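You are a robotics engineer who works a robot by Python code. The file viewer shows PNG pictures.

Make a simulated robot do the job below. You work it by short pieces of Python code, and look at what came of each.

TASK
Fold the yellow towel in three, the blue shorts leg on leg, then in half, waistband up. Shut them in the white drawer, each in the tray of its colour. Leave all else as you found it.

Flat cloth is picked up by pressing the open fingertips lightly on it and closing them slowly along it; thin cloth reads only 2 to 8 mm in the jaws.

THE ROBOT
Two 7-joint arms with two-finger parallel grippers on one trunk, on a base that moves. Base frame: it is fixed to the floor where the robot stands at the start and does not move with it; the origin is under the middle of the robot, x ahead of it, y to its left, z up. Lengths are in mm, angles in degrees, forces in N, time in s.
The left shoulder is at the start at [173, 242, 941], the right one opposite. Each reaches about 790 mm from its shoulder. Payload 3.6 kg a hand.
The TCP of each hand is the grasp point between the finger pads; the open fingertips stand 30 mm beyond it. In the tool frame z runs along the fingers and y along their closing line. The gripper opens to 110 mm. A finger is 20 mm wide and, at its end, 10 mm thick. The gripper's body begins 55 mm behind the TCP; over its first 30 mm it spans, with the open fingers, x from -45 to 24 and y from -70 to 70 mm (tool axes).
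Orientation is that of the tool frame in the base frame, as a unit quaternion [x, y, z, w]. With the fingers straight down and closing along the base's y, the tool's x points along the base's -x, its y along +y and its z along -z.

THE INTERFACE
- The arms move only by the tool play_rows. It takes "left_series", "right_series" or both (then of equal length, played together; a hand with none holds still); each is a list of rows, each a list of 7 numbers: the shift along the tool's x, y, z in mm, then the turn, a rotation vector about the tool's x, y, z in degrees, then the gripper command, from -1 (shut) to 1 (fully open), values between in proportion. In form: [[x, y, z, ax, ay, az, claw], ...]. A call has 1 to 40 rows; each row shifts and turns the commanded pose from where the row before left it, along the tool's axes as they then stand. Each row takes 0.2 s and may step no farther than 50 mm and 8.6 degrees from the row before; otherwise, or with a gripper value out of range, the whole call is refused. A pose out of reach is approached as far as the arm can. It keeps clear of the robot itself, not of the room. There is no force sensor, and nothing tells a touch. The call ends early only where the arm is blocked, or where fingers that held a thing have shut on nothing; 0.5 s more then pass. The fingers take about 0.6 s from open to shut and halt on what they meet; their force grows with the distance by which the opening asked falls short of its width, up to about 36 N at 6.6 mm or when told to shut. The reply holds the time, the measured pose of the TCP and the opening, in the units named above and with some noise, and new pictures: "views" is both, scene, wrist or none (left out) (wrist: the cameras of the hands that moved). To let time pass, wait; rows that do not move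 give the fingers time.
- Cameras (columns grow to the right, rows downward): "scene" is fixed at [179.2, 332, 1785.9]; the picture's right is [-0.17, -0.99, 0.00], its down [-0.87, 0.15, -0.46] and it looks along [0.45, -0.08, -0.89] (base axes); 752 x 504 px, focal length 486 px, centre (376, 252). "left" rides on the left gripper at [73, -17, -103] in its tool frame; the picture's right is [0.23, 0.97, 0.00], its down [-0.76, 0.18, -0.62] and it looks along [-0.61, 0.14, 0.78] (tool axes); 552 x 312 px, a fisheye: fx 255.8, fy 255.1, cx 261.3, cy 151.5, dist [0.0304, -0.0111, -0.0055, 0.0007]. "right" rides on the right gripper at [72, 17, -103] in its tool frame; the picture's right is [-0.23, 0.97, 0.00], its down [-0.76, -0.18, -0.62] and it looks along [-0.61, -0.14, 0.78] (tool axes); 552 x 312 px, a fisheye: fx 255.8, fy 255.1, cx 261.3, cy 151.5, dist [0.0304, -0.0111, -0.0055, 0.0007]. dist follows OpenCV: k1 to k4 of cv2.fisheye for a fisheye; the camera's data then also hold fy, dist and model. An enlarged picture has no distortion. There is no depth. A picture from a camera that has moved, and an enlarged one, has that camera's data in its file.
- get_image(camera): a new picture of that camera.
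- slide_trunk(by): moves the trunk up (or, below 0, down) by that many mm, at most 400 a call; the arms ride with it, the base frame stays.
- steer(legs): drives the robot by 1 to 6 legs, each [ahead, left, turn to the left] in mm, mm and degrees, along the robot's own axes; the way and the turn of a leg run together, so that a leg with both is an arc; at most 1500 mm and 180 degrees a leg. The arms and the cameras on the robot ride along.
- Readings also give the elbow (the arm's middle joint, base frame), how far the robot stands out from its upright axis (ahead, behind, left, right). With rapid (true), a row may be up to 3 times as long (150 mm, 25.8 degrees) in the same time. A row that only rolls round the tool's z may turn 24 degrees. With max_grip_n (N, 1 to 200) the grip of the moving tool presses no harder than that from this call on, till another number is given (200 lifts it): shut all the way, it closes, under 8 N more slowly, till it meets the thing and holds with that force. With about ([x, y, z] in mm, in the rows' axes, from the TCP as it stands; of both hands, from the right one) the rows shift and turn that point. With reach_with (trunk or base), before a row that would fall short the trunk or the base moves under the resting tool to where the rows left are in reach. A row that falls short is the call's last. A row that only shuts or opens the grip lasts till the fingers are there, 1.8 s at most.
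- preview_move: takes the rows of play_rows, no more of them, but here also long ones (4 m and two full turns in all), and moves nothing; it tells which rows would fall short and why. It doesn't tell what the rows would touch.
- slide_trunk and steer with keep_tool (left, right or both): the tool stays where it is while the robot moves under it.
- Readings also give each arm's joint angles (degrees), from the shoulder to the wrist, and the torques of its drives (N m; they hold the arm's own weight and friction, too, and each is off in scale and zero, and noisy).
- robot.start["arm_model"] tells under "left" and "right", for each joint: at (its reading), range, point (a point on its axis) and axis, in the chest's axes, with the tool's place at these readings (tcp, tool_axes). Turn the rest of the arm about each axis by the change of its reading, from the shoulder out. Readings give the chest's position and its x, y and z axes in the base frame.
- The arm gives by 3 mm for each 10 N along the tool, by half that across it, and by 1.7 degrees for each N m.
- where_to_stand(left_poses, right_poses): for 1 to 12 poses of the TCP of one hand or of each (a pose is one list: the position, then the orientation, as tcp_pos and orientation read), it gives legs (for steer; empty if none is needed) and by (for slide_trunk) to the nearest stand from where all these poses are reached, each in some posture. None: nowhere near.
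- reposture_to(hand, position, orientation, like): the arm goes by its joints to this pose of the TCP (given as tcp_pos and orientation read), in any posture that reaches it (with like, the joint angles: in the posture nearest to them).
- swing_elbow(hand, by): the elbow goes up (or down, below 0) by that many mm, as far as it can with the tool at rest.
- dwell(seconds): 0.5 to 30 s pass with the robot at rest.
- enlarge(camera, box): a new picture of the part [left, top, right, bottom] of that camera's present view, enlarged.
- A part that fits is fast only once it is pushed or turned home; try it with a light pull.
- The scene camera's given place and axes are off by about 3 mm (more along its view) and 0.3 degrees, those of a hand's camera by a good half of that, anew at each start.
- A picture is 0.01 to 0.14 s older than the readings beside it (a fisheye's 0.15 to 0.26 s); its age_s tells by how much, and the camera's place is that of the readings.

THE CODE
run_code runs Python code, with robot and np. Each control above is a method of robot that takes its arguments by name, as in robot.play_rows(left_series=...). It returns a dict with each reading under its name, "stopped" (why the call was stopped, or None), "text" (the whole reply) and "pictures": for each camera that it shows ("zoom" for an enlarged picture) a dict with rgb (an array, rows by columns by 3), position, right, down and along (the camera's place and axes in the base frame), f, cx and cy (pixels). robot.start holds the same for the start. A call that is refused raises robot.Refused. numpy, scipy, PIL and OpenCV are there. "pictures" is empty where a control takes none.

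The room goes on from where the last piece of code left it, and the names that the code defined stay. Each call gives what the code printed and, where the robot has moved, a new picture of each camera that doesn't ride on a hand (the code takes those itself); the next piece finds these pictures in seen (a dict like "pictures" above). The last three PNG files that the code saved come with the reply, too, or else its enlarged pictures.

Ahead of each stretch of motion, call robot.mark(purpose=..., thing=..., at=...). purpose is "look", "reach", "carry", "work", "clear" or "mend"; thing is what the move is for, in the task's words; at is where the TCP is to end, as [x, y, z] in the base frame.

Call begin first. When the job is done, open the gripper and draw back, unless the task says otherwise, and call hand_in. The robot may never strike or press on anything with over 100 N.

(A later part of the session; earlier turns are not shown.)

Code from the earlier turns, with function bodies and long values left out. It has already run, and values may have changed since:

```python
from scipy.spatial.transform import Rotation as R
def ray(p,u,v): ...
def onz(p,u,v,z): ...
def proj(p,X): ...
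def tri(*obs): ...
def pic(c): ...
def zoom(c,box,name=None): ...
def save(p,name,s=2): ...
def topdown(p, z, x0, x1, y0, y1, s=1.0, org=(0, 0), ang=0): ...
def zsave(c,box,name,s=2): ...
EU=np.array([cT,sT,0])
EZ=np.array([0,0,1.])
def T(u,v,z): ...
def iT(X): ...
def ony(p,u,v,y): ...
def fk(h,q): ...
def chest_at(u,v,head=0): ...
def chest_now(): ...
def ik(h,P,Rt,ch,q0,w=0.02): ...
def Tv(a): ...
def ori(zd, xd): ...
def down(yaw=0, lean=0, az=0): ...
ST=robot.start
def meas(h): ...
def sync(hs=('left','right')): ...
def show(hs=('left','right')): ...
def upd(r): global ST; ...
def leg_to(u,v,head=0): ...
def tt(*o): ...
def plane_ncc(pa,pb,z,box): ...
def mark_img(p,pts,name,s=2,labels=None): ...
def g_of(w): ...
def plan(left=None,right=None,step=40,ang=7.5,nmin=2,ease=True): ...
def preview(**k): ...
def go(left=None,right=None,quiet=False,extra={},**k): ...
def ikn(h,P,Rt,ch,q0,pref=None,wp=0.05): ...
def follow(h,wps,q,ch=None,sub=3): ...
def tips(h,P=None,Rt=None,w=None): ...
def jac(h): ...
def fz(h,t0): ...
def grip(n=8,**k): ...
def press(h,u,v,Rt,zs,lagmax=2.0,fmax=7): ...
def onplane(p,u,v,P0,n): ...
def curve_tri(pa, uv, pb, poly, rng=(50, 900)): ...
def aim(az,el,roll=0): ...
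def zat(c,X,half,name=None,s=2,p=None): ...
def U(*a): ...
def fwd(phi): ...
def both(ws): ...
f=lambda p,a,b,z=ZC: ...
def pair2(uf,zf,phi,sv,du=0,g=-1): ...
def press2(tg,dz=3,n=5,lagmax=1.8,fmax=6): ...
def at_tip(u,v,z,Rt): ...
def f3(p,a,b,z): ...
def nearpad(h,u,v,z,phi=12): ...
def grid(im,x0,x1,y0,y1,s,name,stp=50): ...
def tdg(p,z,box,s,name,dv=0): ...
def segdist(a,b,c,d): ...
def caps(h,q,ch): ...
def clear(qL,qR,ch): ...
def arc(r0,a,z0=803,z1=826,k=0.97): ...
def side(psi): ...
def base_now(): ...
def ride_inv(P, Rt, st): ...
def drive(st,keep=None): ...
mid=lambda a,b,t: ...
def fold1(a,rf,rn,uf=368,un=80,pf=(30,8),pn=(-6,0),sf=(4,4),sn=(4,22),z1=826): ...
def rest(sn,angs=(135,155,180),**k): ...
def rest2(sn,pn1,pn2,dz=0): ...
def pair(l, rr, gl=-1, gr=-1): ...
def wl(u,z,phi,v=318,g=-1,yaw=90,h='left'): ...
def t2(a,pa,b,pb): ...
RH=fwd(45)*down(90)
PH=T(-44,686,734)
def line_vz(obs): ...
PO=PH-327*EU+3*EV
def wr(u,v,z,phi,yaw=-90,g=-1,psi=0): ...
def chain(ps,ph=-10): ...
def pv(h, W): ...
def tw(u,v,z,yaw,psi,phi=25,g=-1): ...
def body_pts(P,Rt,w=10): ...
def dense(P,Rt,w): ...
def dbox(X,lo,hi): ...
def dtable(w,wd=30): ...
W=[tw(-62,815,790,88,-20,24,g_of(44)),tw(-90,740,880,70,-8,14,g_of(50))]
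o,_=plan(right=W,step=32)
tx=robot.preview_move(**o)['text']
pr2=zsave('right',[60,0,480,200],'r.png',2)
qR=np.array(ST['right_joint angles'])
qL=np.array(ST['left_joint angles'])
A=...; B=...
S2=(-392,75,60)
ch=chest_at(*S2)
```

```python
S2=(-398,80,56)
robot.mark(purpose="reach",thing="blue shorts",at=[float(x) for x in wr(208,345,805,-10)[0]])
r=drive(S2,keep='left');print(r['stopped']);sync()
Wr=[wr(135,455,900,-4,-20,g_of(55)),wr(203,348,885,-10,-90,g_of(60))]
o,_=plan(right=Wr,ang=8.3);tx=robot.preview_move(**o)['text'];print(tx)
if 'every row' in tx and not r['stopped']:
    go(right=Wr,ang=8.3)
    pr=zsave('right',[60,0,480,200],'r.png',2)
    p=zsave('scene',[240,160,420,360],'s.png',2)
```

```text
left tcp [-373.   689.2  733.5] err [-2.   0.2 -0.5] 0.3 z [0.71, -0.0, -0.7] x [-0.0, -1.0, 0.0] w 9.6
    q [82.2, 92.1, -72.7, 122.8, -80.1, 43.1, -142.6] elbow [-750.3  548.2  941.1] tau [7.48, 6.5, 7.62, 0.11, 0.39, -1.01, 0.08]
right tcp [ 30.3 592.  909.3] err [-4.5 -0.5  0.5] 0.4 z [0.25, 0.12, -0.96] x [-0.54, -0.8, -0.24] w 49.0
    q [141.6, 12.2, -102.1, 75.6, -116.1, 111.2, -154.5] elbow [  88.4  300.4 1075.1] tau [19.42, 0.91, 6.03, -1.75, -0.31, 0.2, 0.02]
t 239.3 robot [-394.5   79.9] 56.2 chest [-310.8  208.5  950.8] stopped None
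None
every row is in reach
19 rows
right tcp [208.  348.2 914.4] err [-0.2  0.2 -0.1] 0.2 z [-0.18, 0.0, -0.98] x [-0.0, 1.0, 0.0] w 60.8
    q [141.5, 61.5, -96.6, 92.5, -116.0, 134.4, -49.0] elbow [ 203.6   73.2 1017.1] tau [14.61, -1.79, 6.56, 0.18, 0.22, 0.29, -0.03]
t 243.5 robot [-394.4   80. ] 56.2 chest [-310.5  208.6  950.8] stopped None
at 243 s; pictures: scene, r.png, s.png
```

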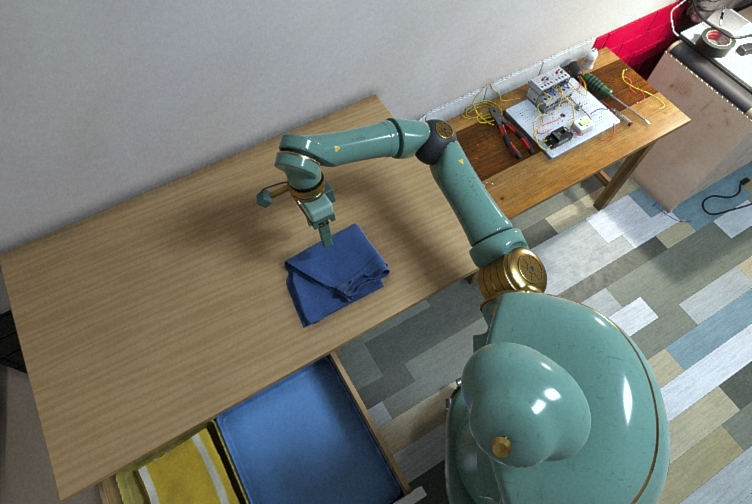

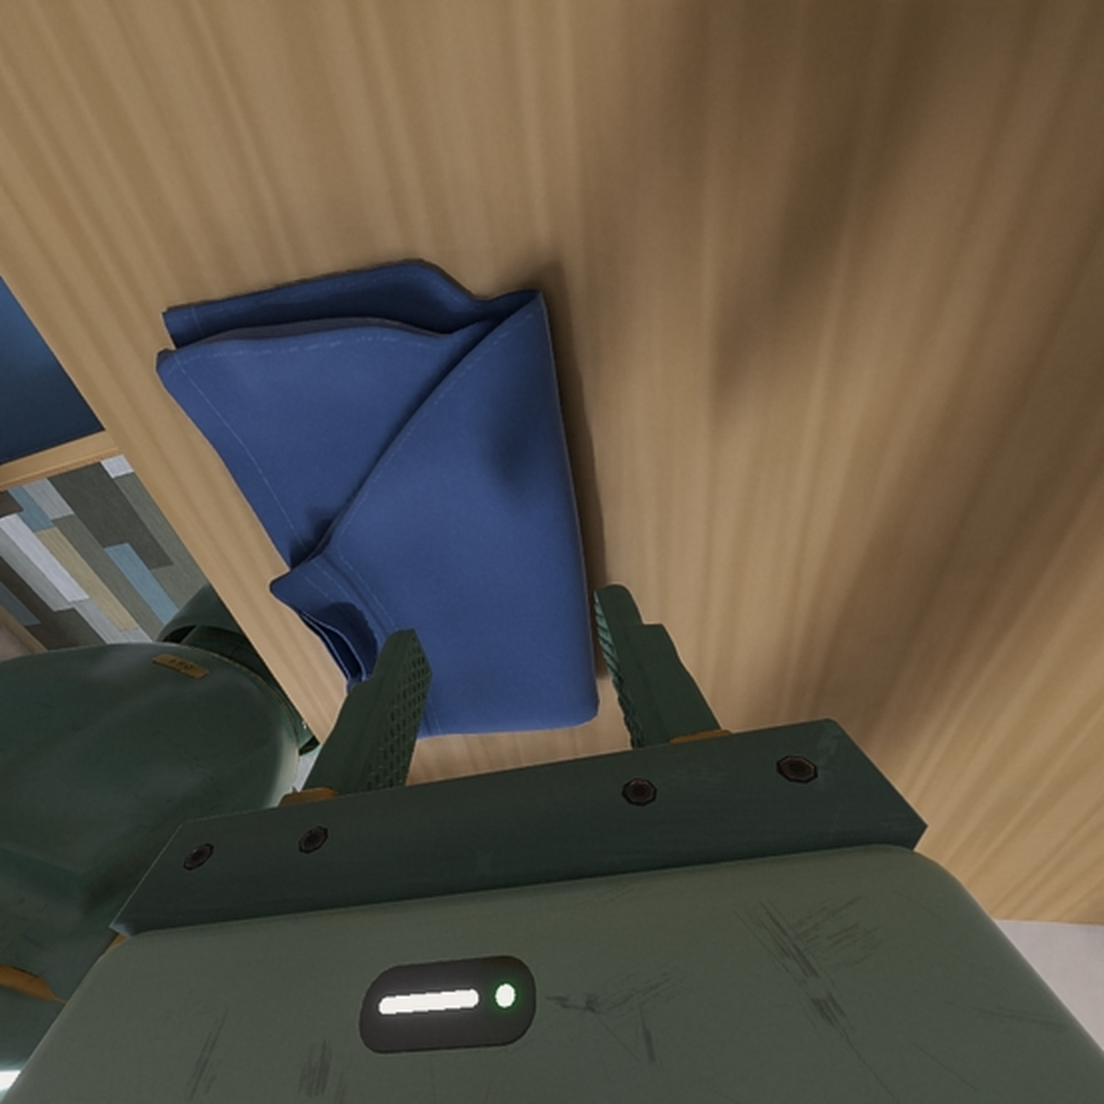

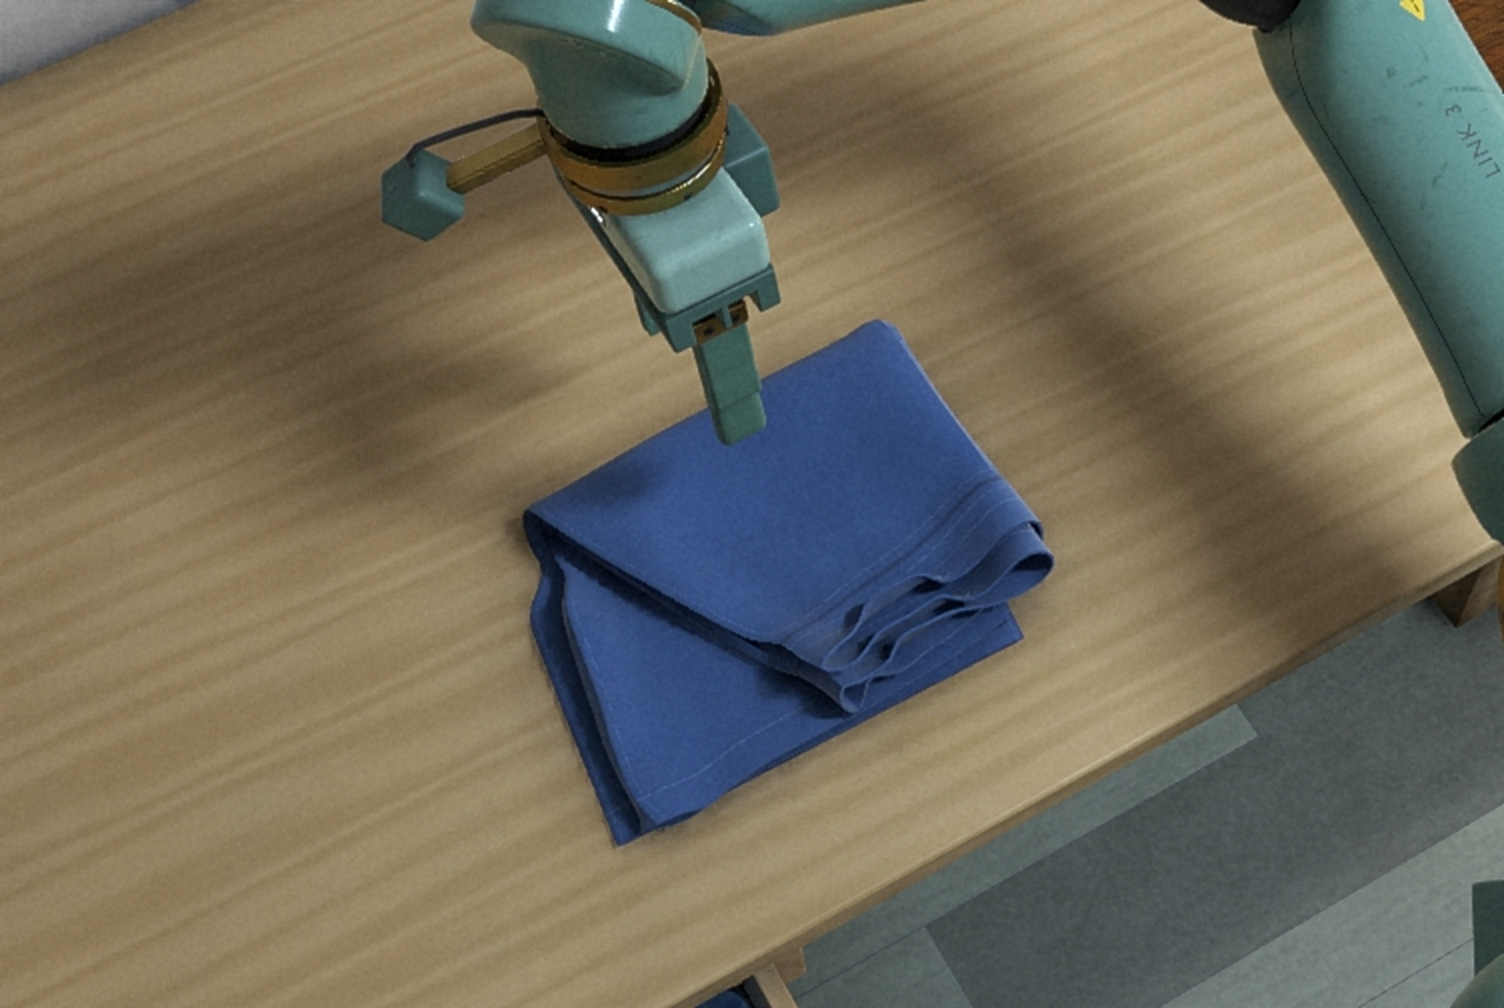

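```python
print('crease',[f(pr,a,b,812).round(1) for a,b in ((541,294),(566,450),(583,570),(597,708))])
print('hem corner',f(pr,164,314,802),'side',f(pr,415,260,803),'right side',f(pr,430,736,815),'waist',f(pr,272,588,822))
print(pv('right',[wr(207,345,806,-12),wr(185,345,806,-20),wr(150,345,900,-10),wr(110,360,970,-5),wr(-60,520,965,0),wr(-215,578,840,-5),wr(-105,578,712,-20)]))
```

```text
crease [array([220.1, 434.2]), array([221.5, 386.3]), array([221.9, 334.9]), array([219.5, 248.1])]
hem corner [ 66.7 465.7] side [177.  454.1] right side [105.5 234.4] waist [ 59.4 354.5]
every row is in reach
at 243 s; pictures: scene
```

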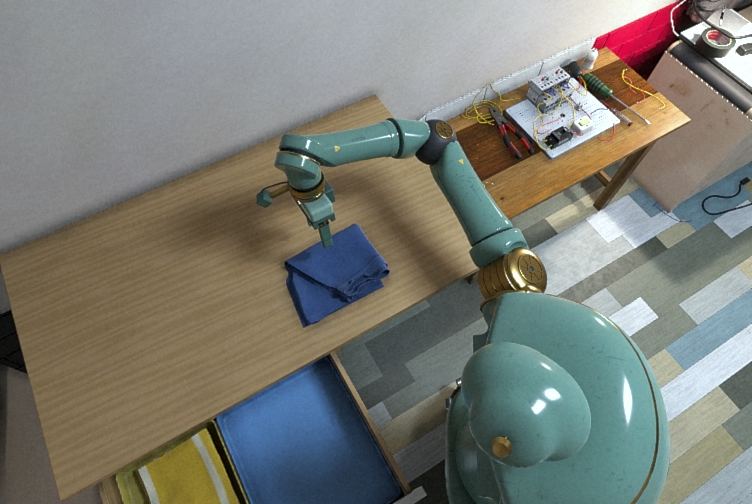

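```python
w0=wr(203,342,809,-8,g=g_of(56))
go(right=[(w0[0]+28*EZ,w0[1],w0[2]),w0],step=20)
press2(['right'],dz=3,n=4,lagmax=1.5,fmax=5)
show(['right'])
pr2=zsave('right',[170,30,350,180],'r.png',2)
```

```text
5 rows
right tcp [207.4 342.4 838.1] err [ 0.2  0.4 -0.6] 0.2 z [-0.14, 0.0, -0.99] x [-0.0, 1.0, 0.0] w 58.0
    q [130.7, 66.4, -94.4, 101.0, -115.8, 121.4, -39.6] elbow [209.3  57.3 981.1] tau [13.68, -1.62, 7.44, -0.09, 0.29, 0.29, -0.02]
t 245.5 robot [-394.4   80. ] 56.2 chest [-310.5  208.6  950.8] stopped None
right 835.7 835.5 0.4 0.7
right 832.7 833.0 0.9 1.9
right 829.7 832.8 3.7 9.2
right tcp [207.4 342.3 832.8] err [0.2 0.3 3.1] 0.2 z [-0.14, 0.0, -0.99] x [-0.0, 1.0, 0.0] w 55.2
    q [129.8, 66.6, -94.2, 101.3, -115.7, 120.3, -39.0] elbow [209.7  55.8 977.9] tau [9.99, -0.81, 4.96, 1.1, 0.23, 0.29, 0.09]
t 247.3 robot [-394.4   80. ] 56.2 chest [-310.9  208.4  951. ] stopped None
at 247 s; pictures: scene, r.png
```

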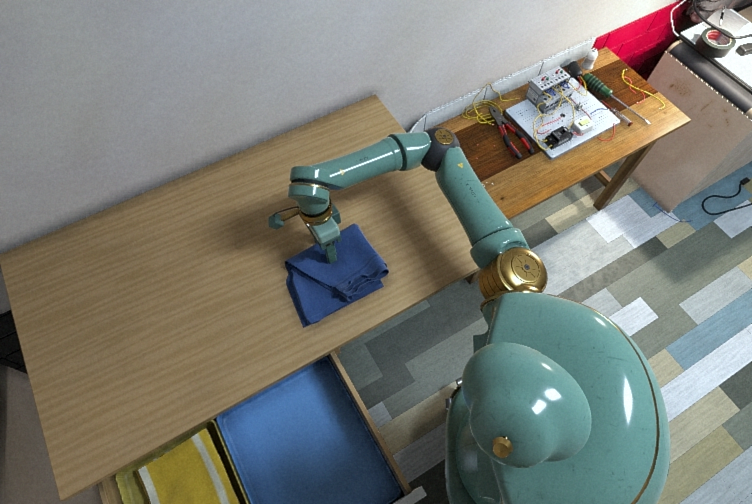

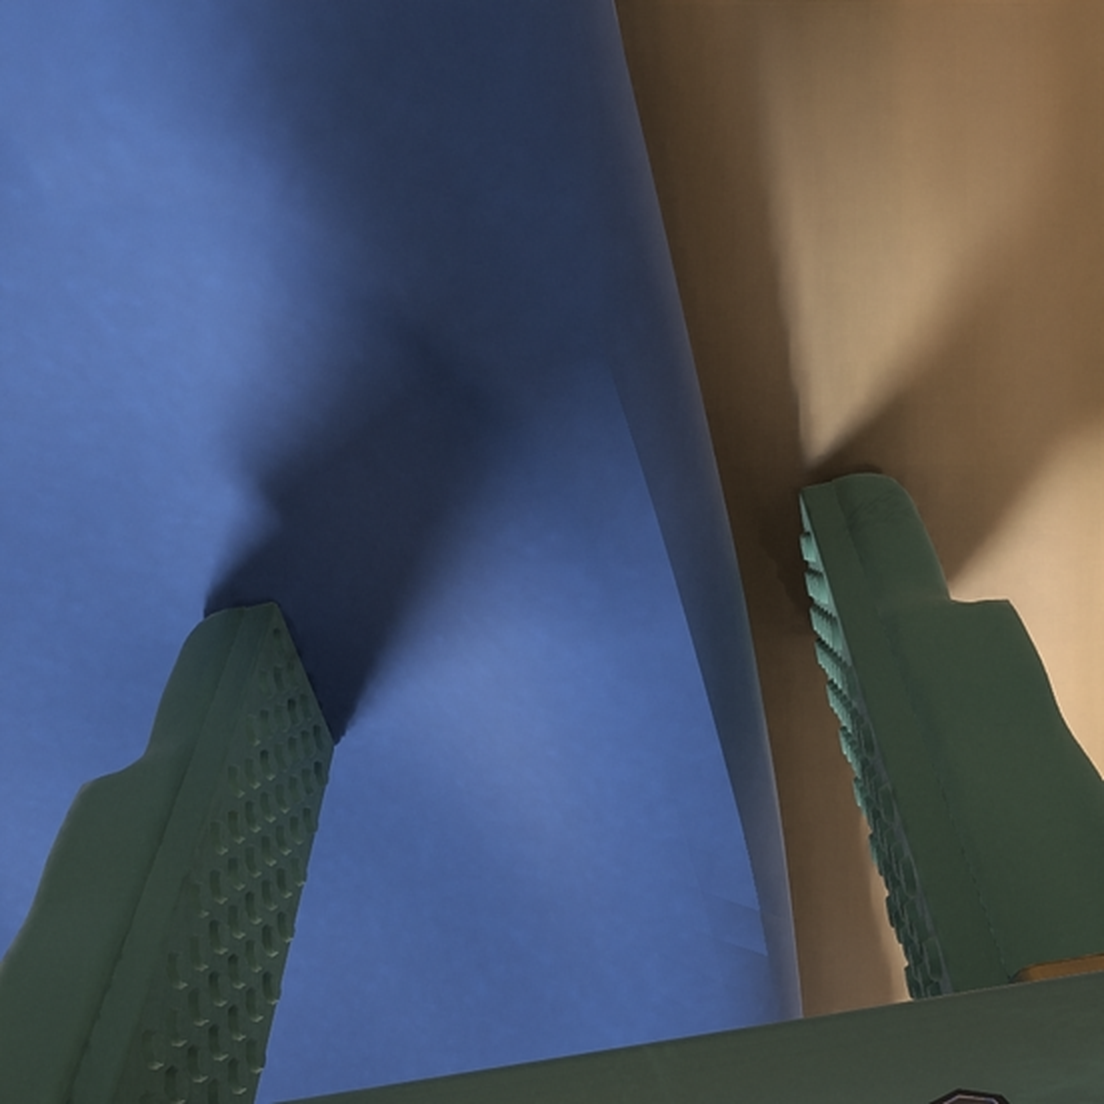

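```python
def sw(u,v,z,yaw,ph,g=-1):
    Rt=R.from_euler('z',yaw,degrees=True)*fwd(ph)*down(-90);return (at_tip(u,v,z,Rt),Rt,g)
robot.mark(purpose="carry",thing="blue shorts",at=[float(x) for x in sw(-133,620,712,90,-20)[0]])
Wc=[wr(197,342,800.8,-10,g=g_of(44)),wr(189,342,800.8,-13,g=g_of(28)),wr(181,342,801,-16,g=g_of(9)),wr(181,342,802,-16)]
go(right=Wc,nmin=11,ease=False,step=7,ang=20)
pr2=zsave('right',[130,20,390,190],'r0.png',2)
if ST['right_gripper_width']>4:
    go(right=[sw(178,342,830,0,-14),sw(165,342,875,0,-10)],step=20)
pr=zsave('right',[60,0,480,200],'r.png',2)
p=zsave('scene',[240,160,420,360],'s.png',2)
```

```text
11 rows
right tcp [190.4 342.8 834.4] err [1.1 0.8 3.6] 0.5 z [-0.28, 0.01, -0.96] x [0.0, 1.0, 0.01] w 13.9
    q [127.5, 66.7, -92.1, 99.5, -108.7, 120.5, -39.7] elbow [210.   56.8 973.1] tau [8.25, -0.63, 3.89, 1.94, 0.34, 0.58, 0.05]
t 249.9 robot [-394.4   80. ] 56.2 chest [-310.9  208.4  950.9] stopped None
5 rows
right tcp [170.5 341.5 904. ] err [ 0.3 -0.5 -0.5] 0.2 z [-0.17, -0.0, -0.99] x [0.0, 1.0, -0.0] w 13.3
    q [138.0, 63.7, -91.5, 102.3, -114.1, 132.3, -39.1] elbow [ 205.7   65.1 1005. ] tau [13.96, -2.17, 7.17, -0.12, 0.3, 0.33, 0.03]
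t 252.4 robot [-394.4   80. ] 56.2 chest [-310.5  208.6  950.7] stopped None
at 253 s; pictures: scene, r0.png, r.png, s.png
```

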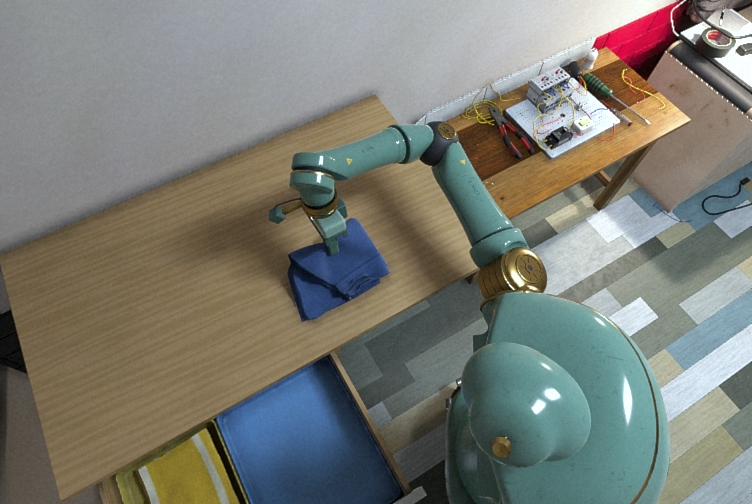

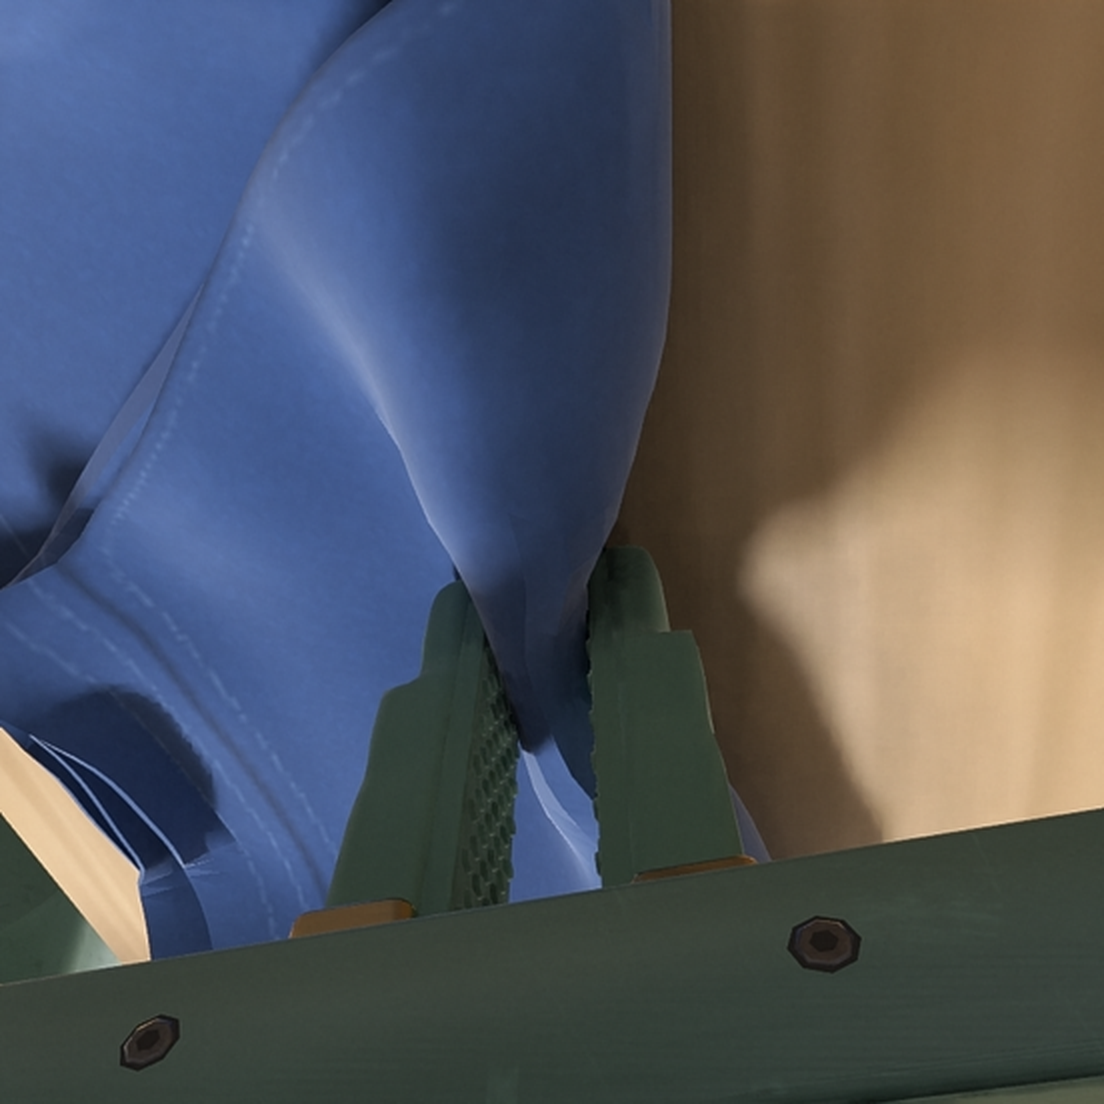

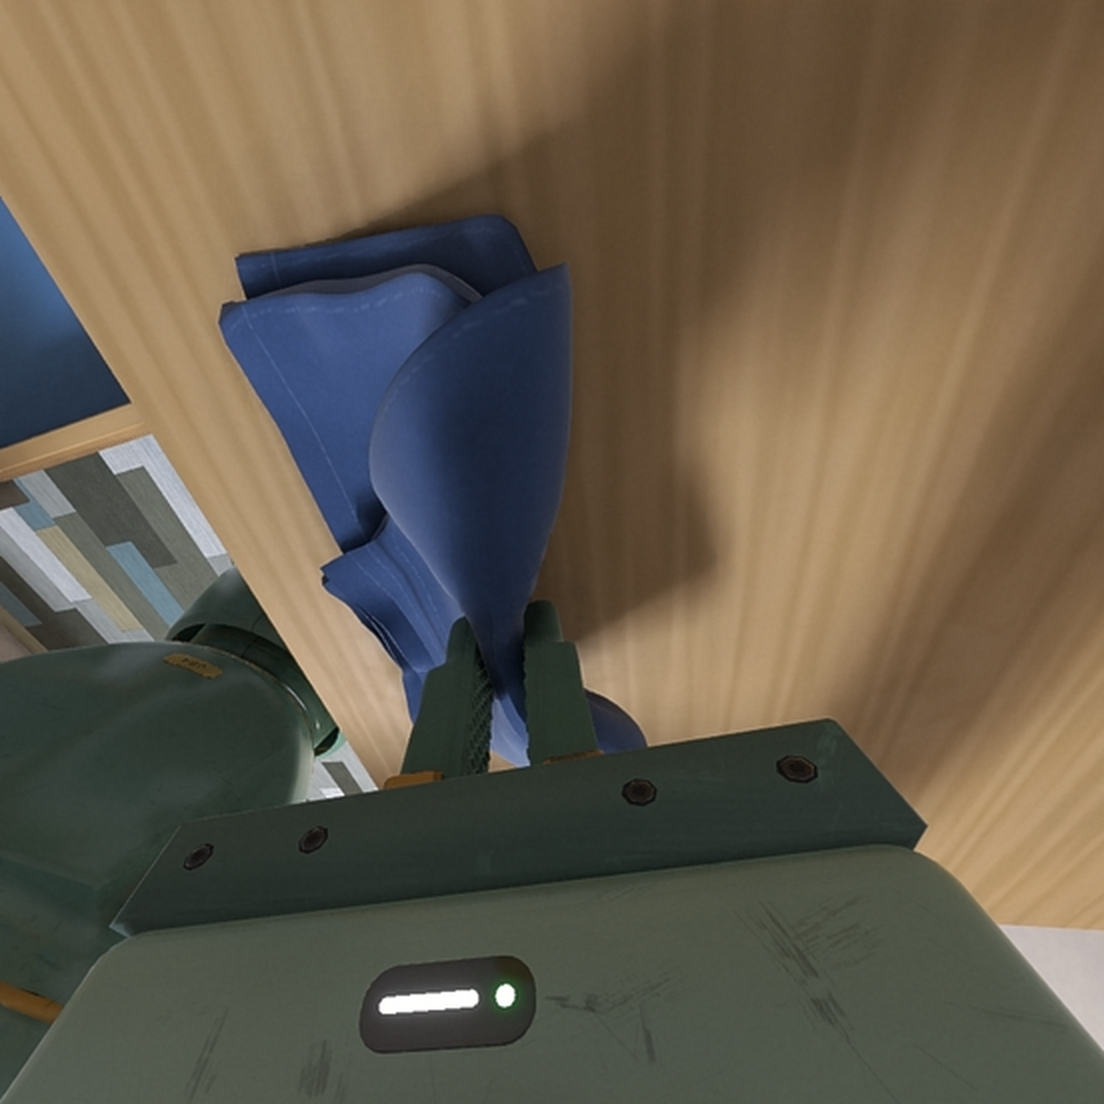

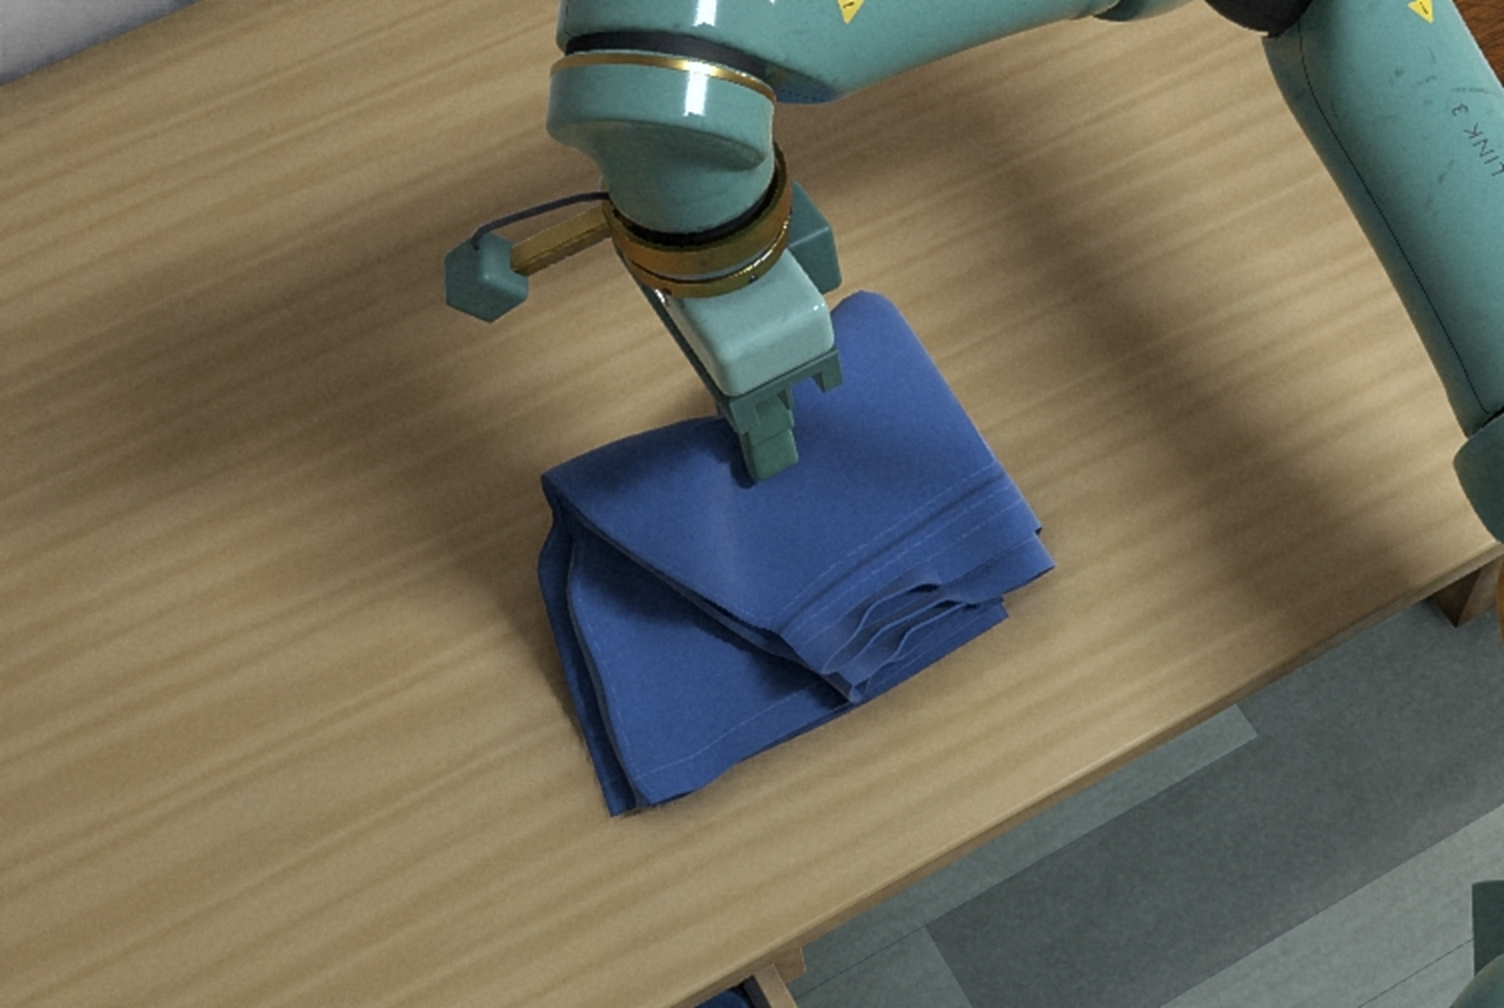

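```python
W=[sw(140,346,935,0,-6),sw(100,375,978,10,-3),sw(-20,460,982,45,0),sw(-118,508,965,82,0),sw(-133,515,875,90,0)]
L=[sw(-133,522,825,90,-3),sw(-133,570,765,90,-12),sw(-133,620,712,90,-22)]
o,_=plan(right=W,step=32,ang=6.5);tx=robot.preview_move(**o)['text'];print(tx,pv('right',W+L))
if 'every row' in tx:
    go(right=W,step=32,ang=6.5)
    pr=zsave('right',[60,0,480,200],'r.png',2)
    p=zsave('scene',[160,320,440,504],'s.png',2)
    zl=zsave('left',[0,0,160,160],'l.png',2)
```

```text
every row is in reach right hand would fall short: row 8 (row 8: joint 2 at its end (1 is at the shoulder); short by 17.0 mm and 2.0 degrees; no clear posture reaches the last pose from here; it does with the base 100.0 mm ahead and 0.0 to the left; it does with the tool turned by [13.0, 26.0, -8.0] degrees about the base axes; with reach_with the robot looks for a place from which the rows are in reach)
20 rows
right tcp [-132.5  515.6  903.9] err [ 0.5  0.6 -1.1] 0.2 z [0.0, -0.0, -1.0] x [-1.0, 0.0, -0.0] w 11.5
    q [135.5, 8.5, -85.3, 93.4, -109.6, 118.6, -77.1] elbow [  77.9  320.7 1053.1] tau [17.59, 1.35, 7.06, -1.57, 0.19, 0.26, -0.07]
t 257.1 robot [-394.4   80. ] 56.2 chest [-310.5  208.6  951. ] stopped None
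at 258 s; pictures: scene, r.png, s.png, l.png
```

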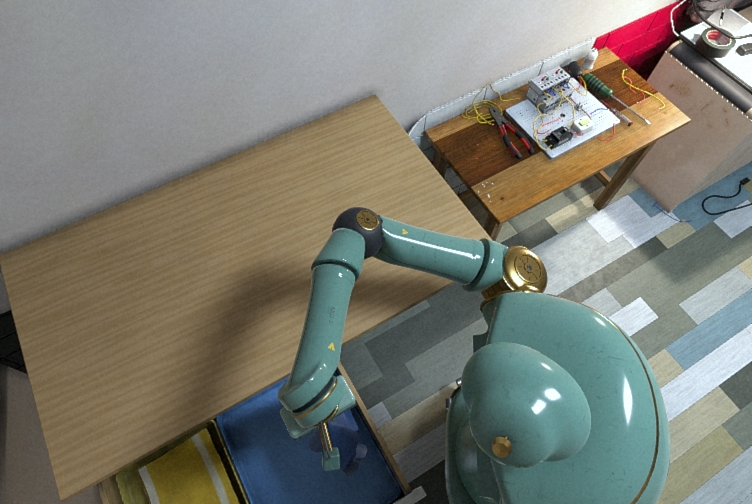

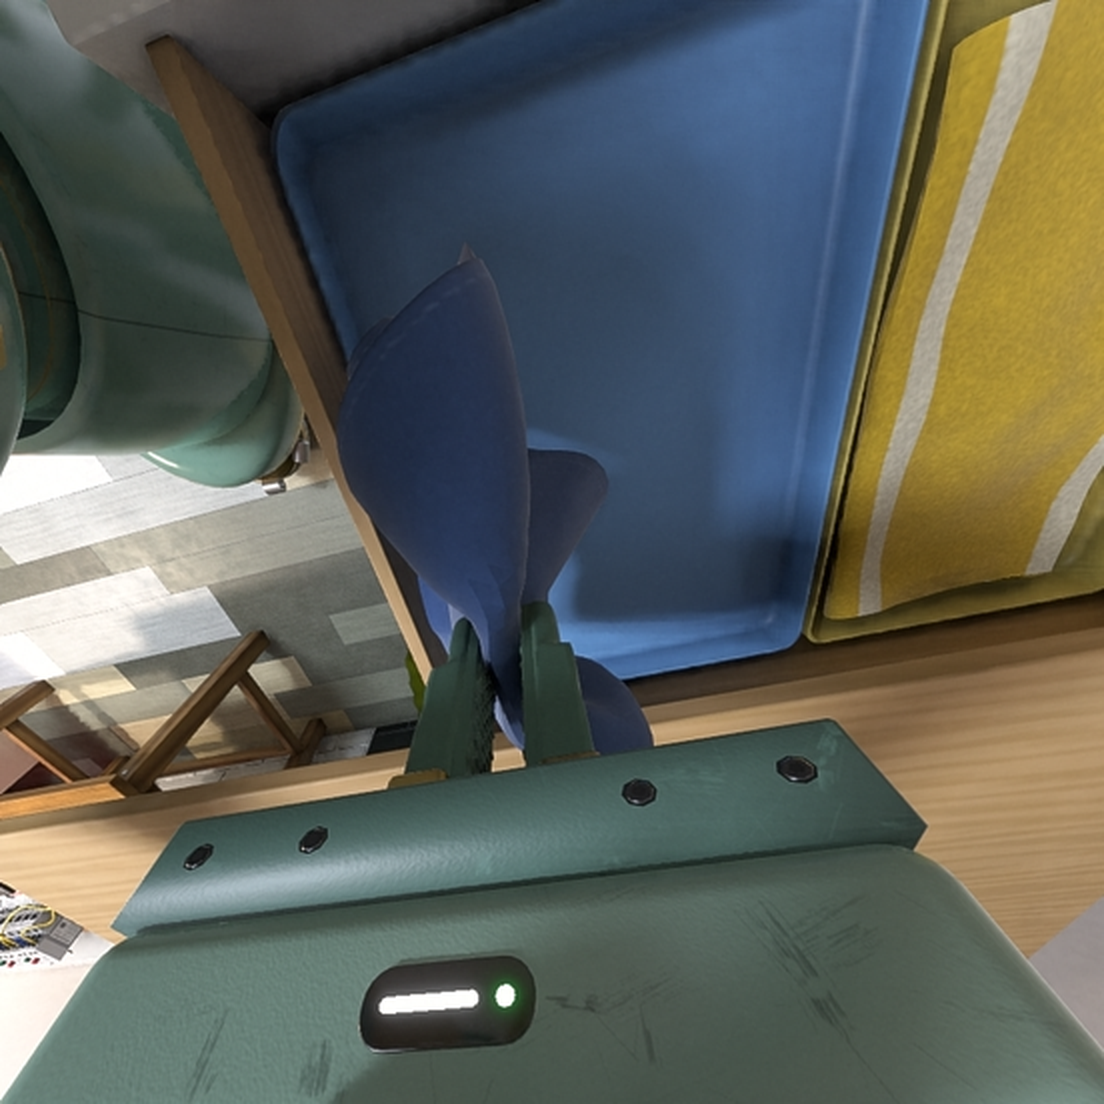

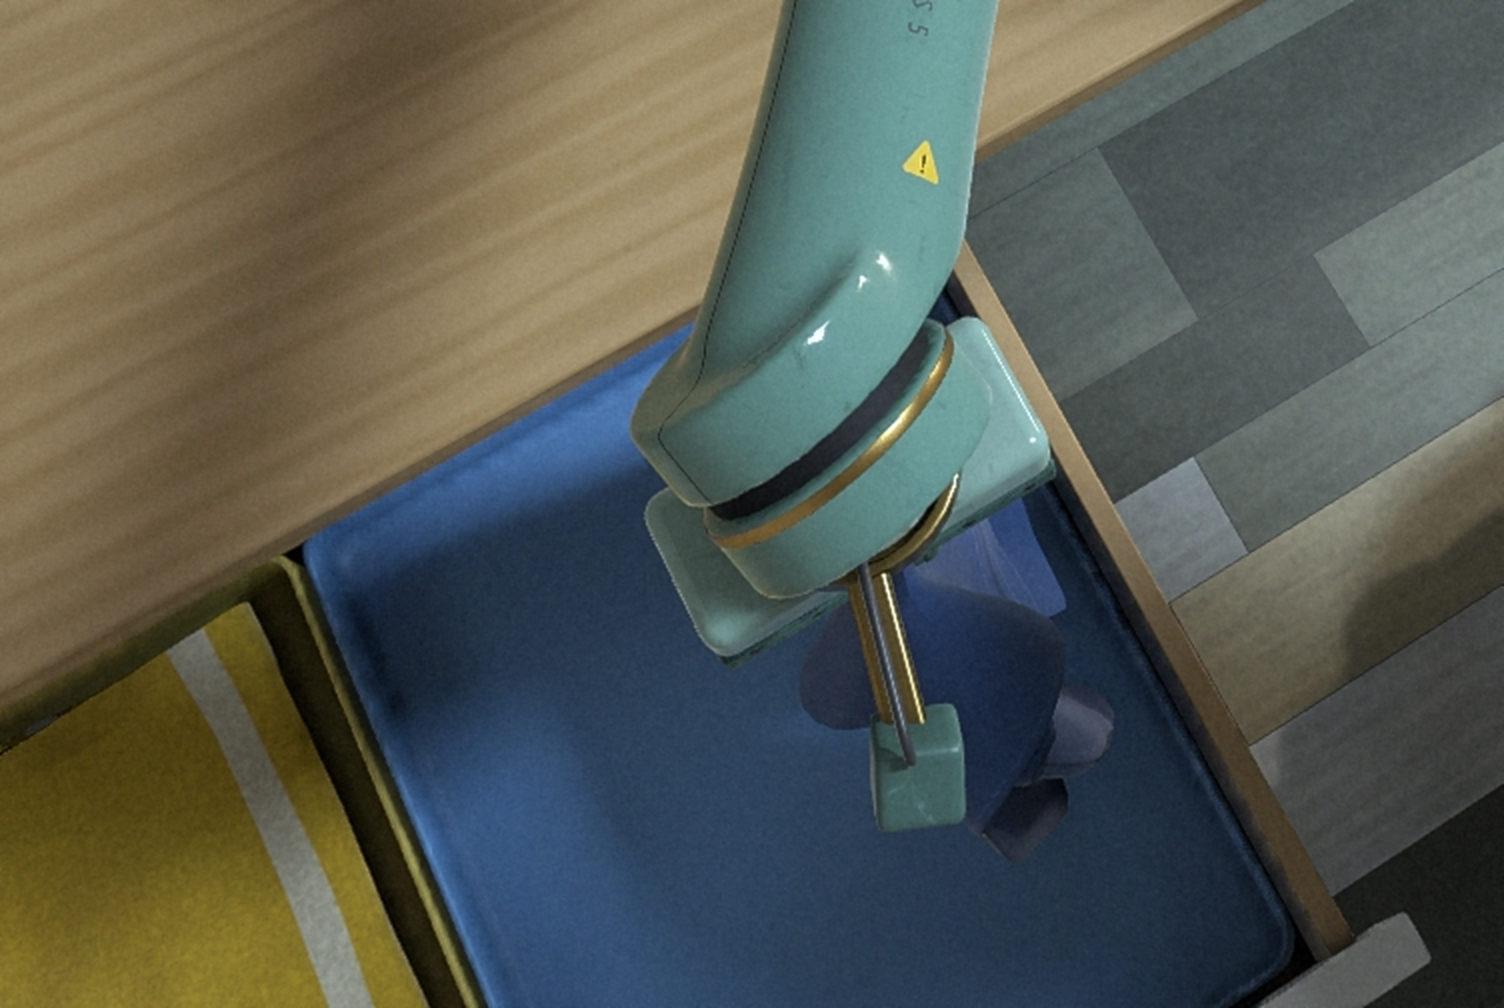

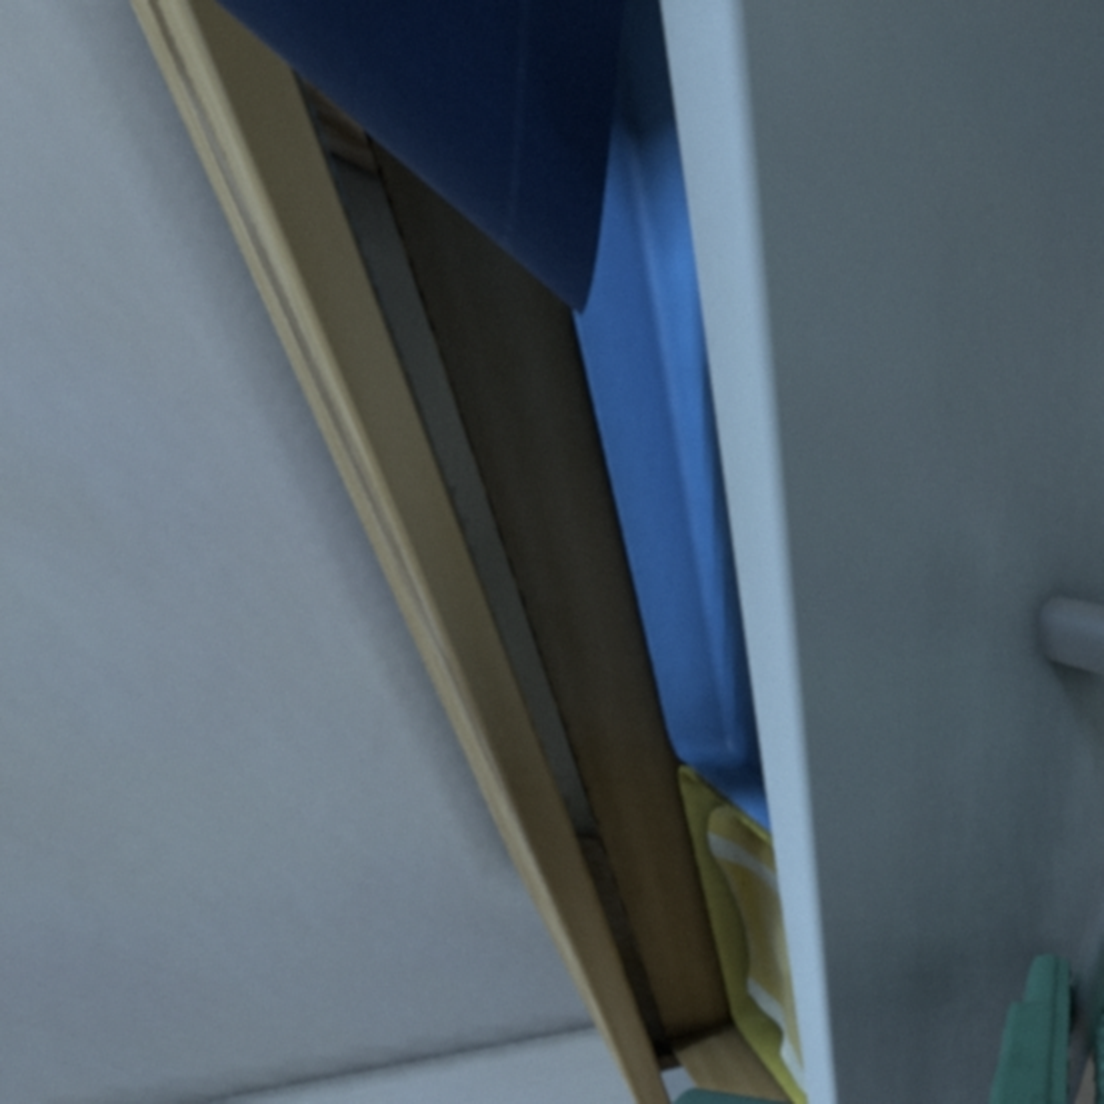

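```python
print('pleat tip',t2(pr,(607,480),p,(800,685)),t2(pr,(607,480),zl,(580,310)))
for z in (700,720,740): print(z,'pleat',f(pr,607,480,z),'corner',f(pr,466,245,z),'| scene',f(p,800,685,z),f(p,1015,858,z),f(p,1112,720,z),f(p,1064,610,z))
print('tray rim',f(pr,283,115,708),f(pr,800,640,708),'floor',f(pr,315,175,680),f(pr,775,605,680))
pr2=zsave('right',[170,20,330,150],'r.png',2)
p2=zsave('scene',[290,400,390,490],'s.png',2)
```

```text
pleat tip (array([-135.9,  574. ,  728. ]), [0.6, 0.6]) (array([-142.9,  569.5,  753.4]), [1.2, 1.2])
700 pleat [-129.4  578.6] corner [-251.   521.3] | scene [-131.1  575.2] [-227.1  532.7] [-203.6  476.8] [-159.1  473. ]
720 pleat [-134.3  575.6] corner [-248.   522.1] | scene [-134.2  574.1] [-228.4  532.3] [-205.3  477.4] [-161.7  473.7]
740 pleat [-139.3  572.7] corner [-245.1  522.8] | scene [-137.3  572.9] [-229.7  531.9] [-207.1  478.1] [-164.2  474.4]
tray rim [-304.5  457.4] [ 19.4 714.6] floor [-293.8  455.7] [  0.6 706.1]
at 258 s; pictures: r.png, s.png
```

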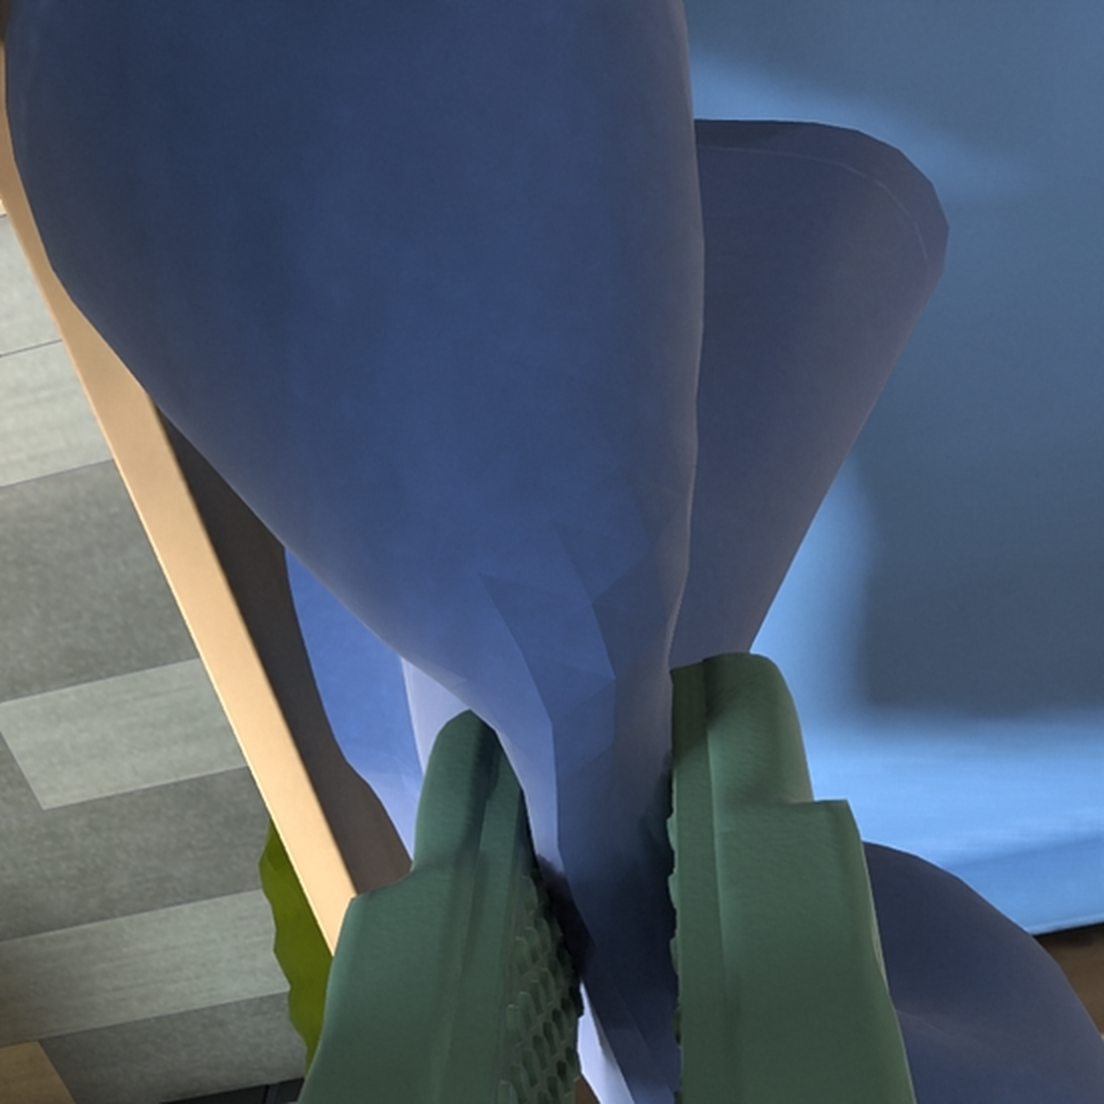

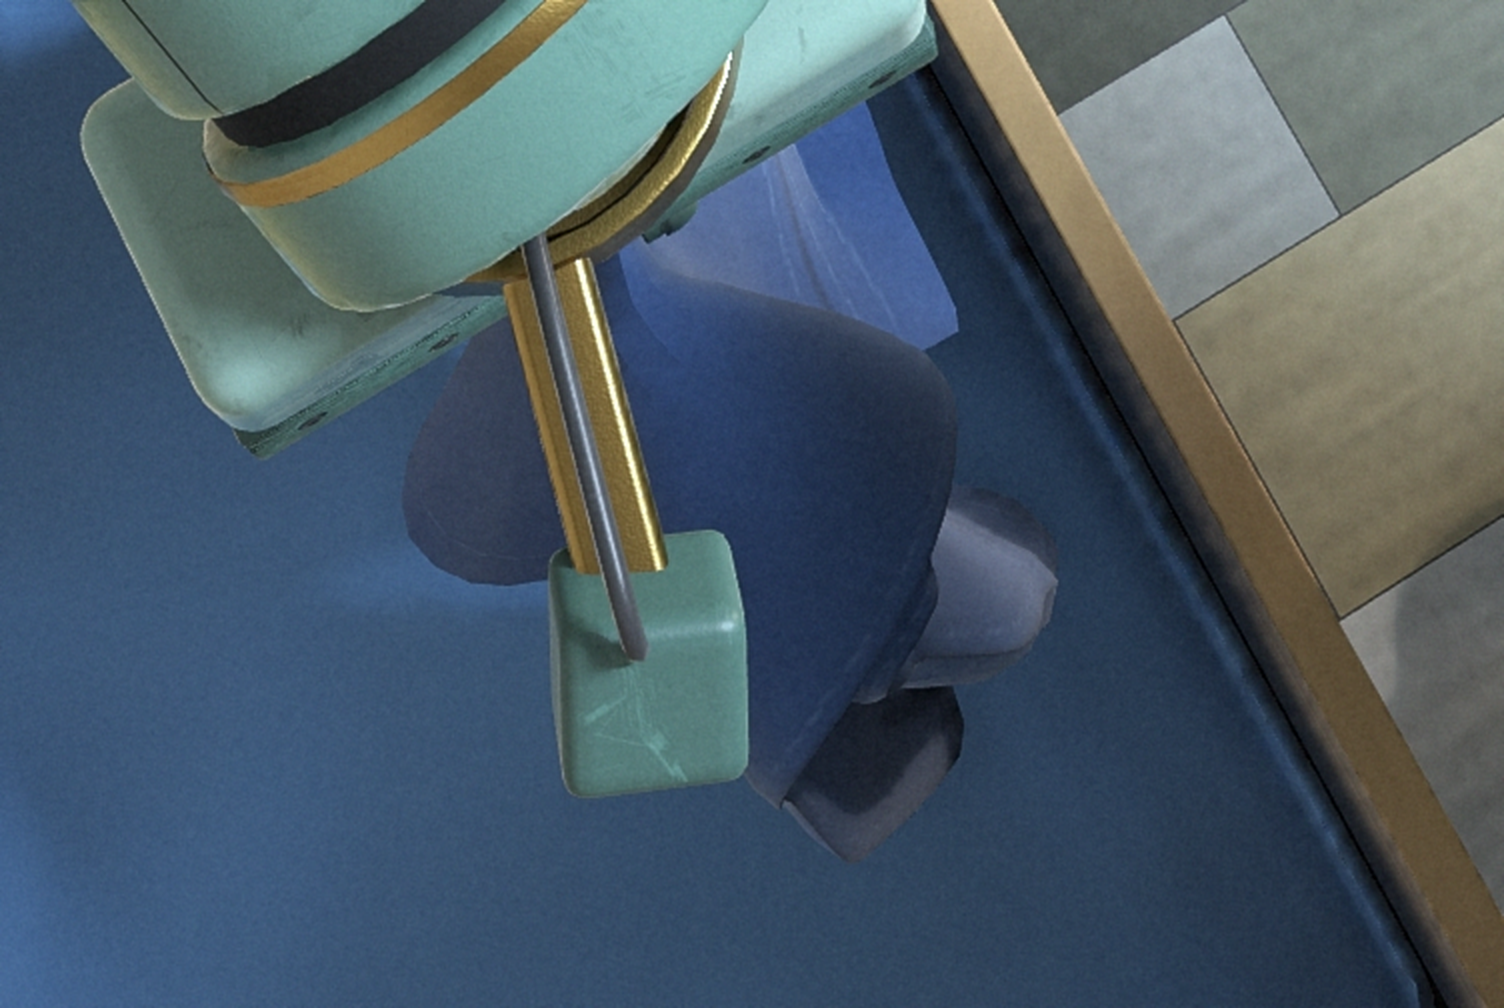

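```python
print('wall top',t2(pr,(170,42),p,(1335,945)),[f(pr,a,b,z).round(0) for z in (765,) for a,b in ((170,42),(335,400),(430,660),(275,335))])
ps=pic('scene');print('torso edge',[iT(onz(ps,a,b,z)).round(0) for a,b in ((446,430),(458,385),(480,320)) for z in (750,900)])
W1=[sw(-133,490,935,90,0),sw(-133,420,948,90,0),sw(-133,364,915,90,-4),sw(-133,362,845,90,-10),sw(-133,420,818,90,-18),sw(-133,490,800,90,-20),sw(-133,548,782,90,-18)]
L=[sw(-133,590,750,90,-14),sw(-133,635,714,90,-10)]
print(pv('right',W1+L))
o,_=plan(right=W1,step=28,ang=6.5);tx=robot.preview_move(**o)['text'];print(tx)
print([dtable(w,14) for w in W1+L])
```

```text
wall top (array([-310.7,  445.2,  760.7]), [3.1, 3.1]) [array([-307.,  444.]), array([-208.,  451.]), array([-64., 445.]), array([-235.,  437.])]
torso edge [array([-256.,  322.,  750.]), array([-262.,  349.,  900.]), array([-194.,  249.,  750.]), array([-209.,  287.,  900.]), array([-101.,  124.,  750.]), array([-129.,  180.,  900.])]
every row is in reach
every row is in reach
[np.float64(181.9), np.float64(191.7), np.float64(166.9), np.float64(129.7), np.float64(116.4), np.float64(103.7), np.float64(96.8), np.float64(89.2), np.float64(88.0)]
at 258 s; pictures: scene
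```

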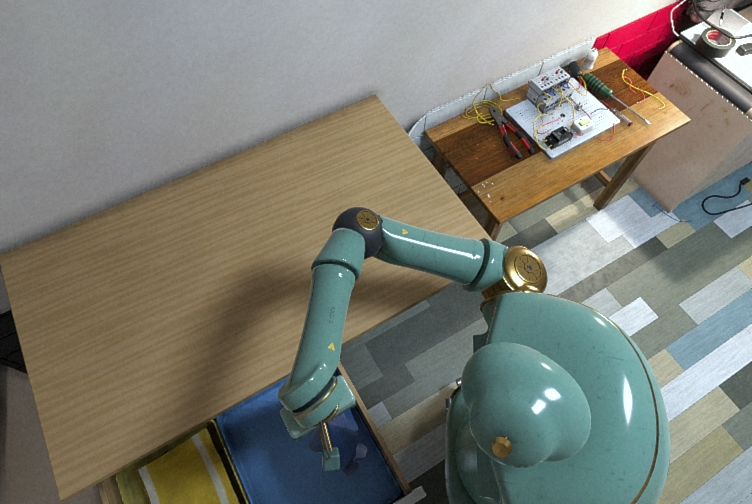

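```python
pr2=zsave('right',[130,20,390,190],'r.png',2)
```

```text
at 258 s; pictures: r.png
```

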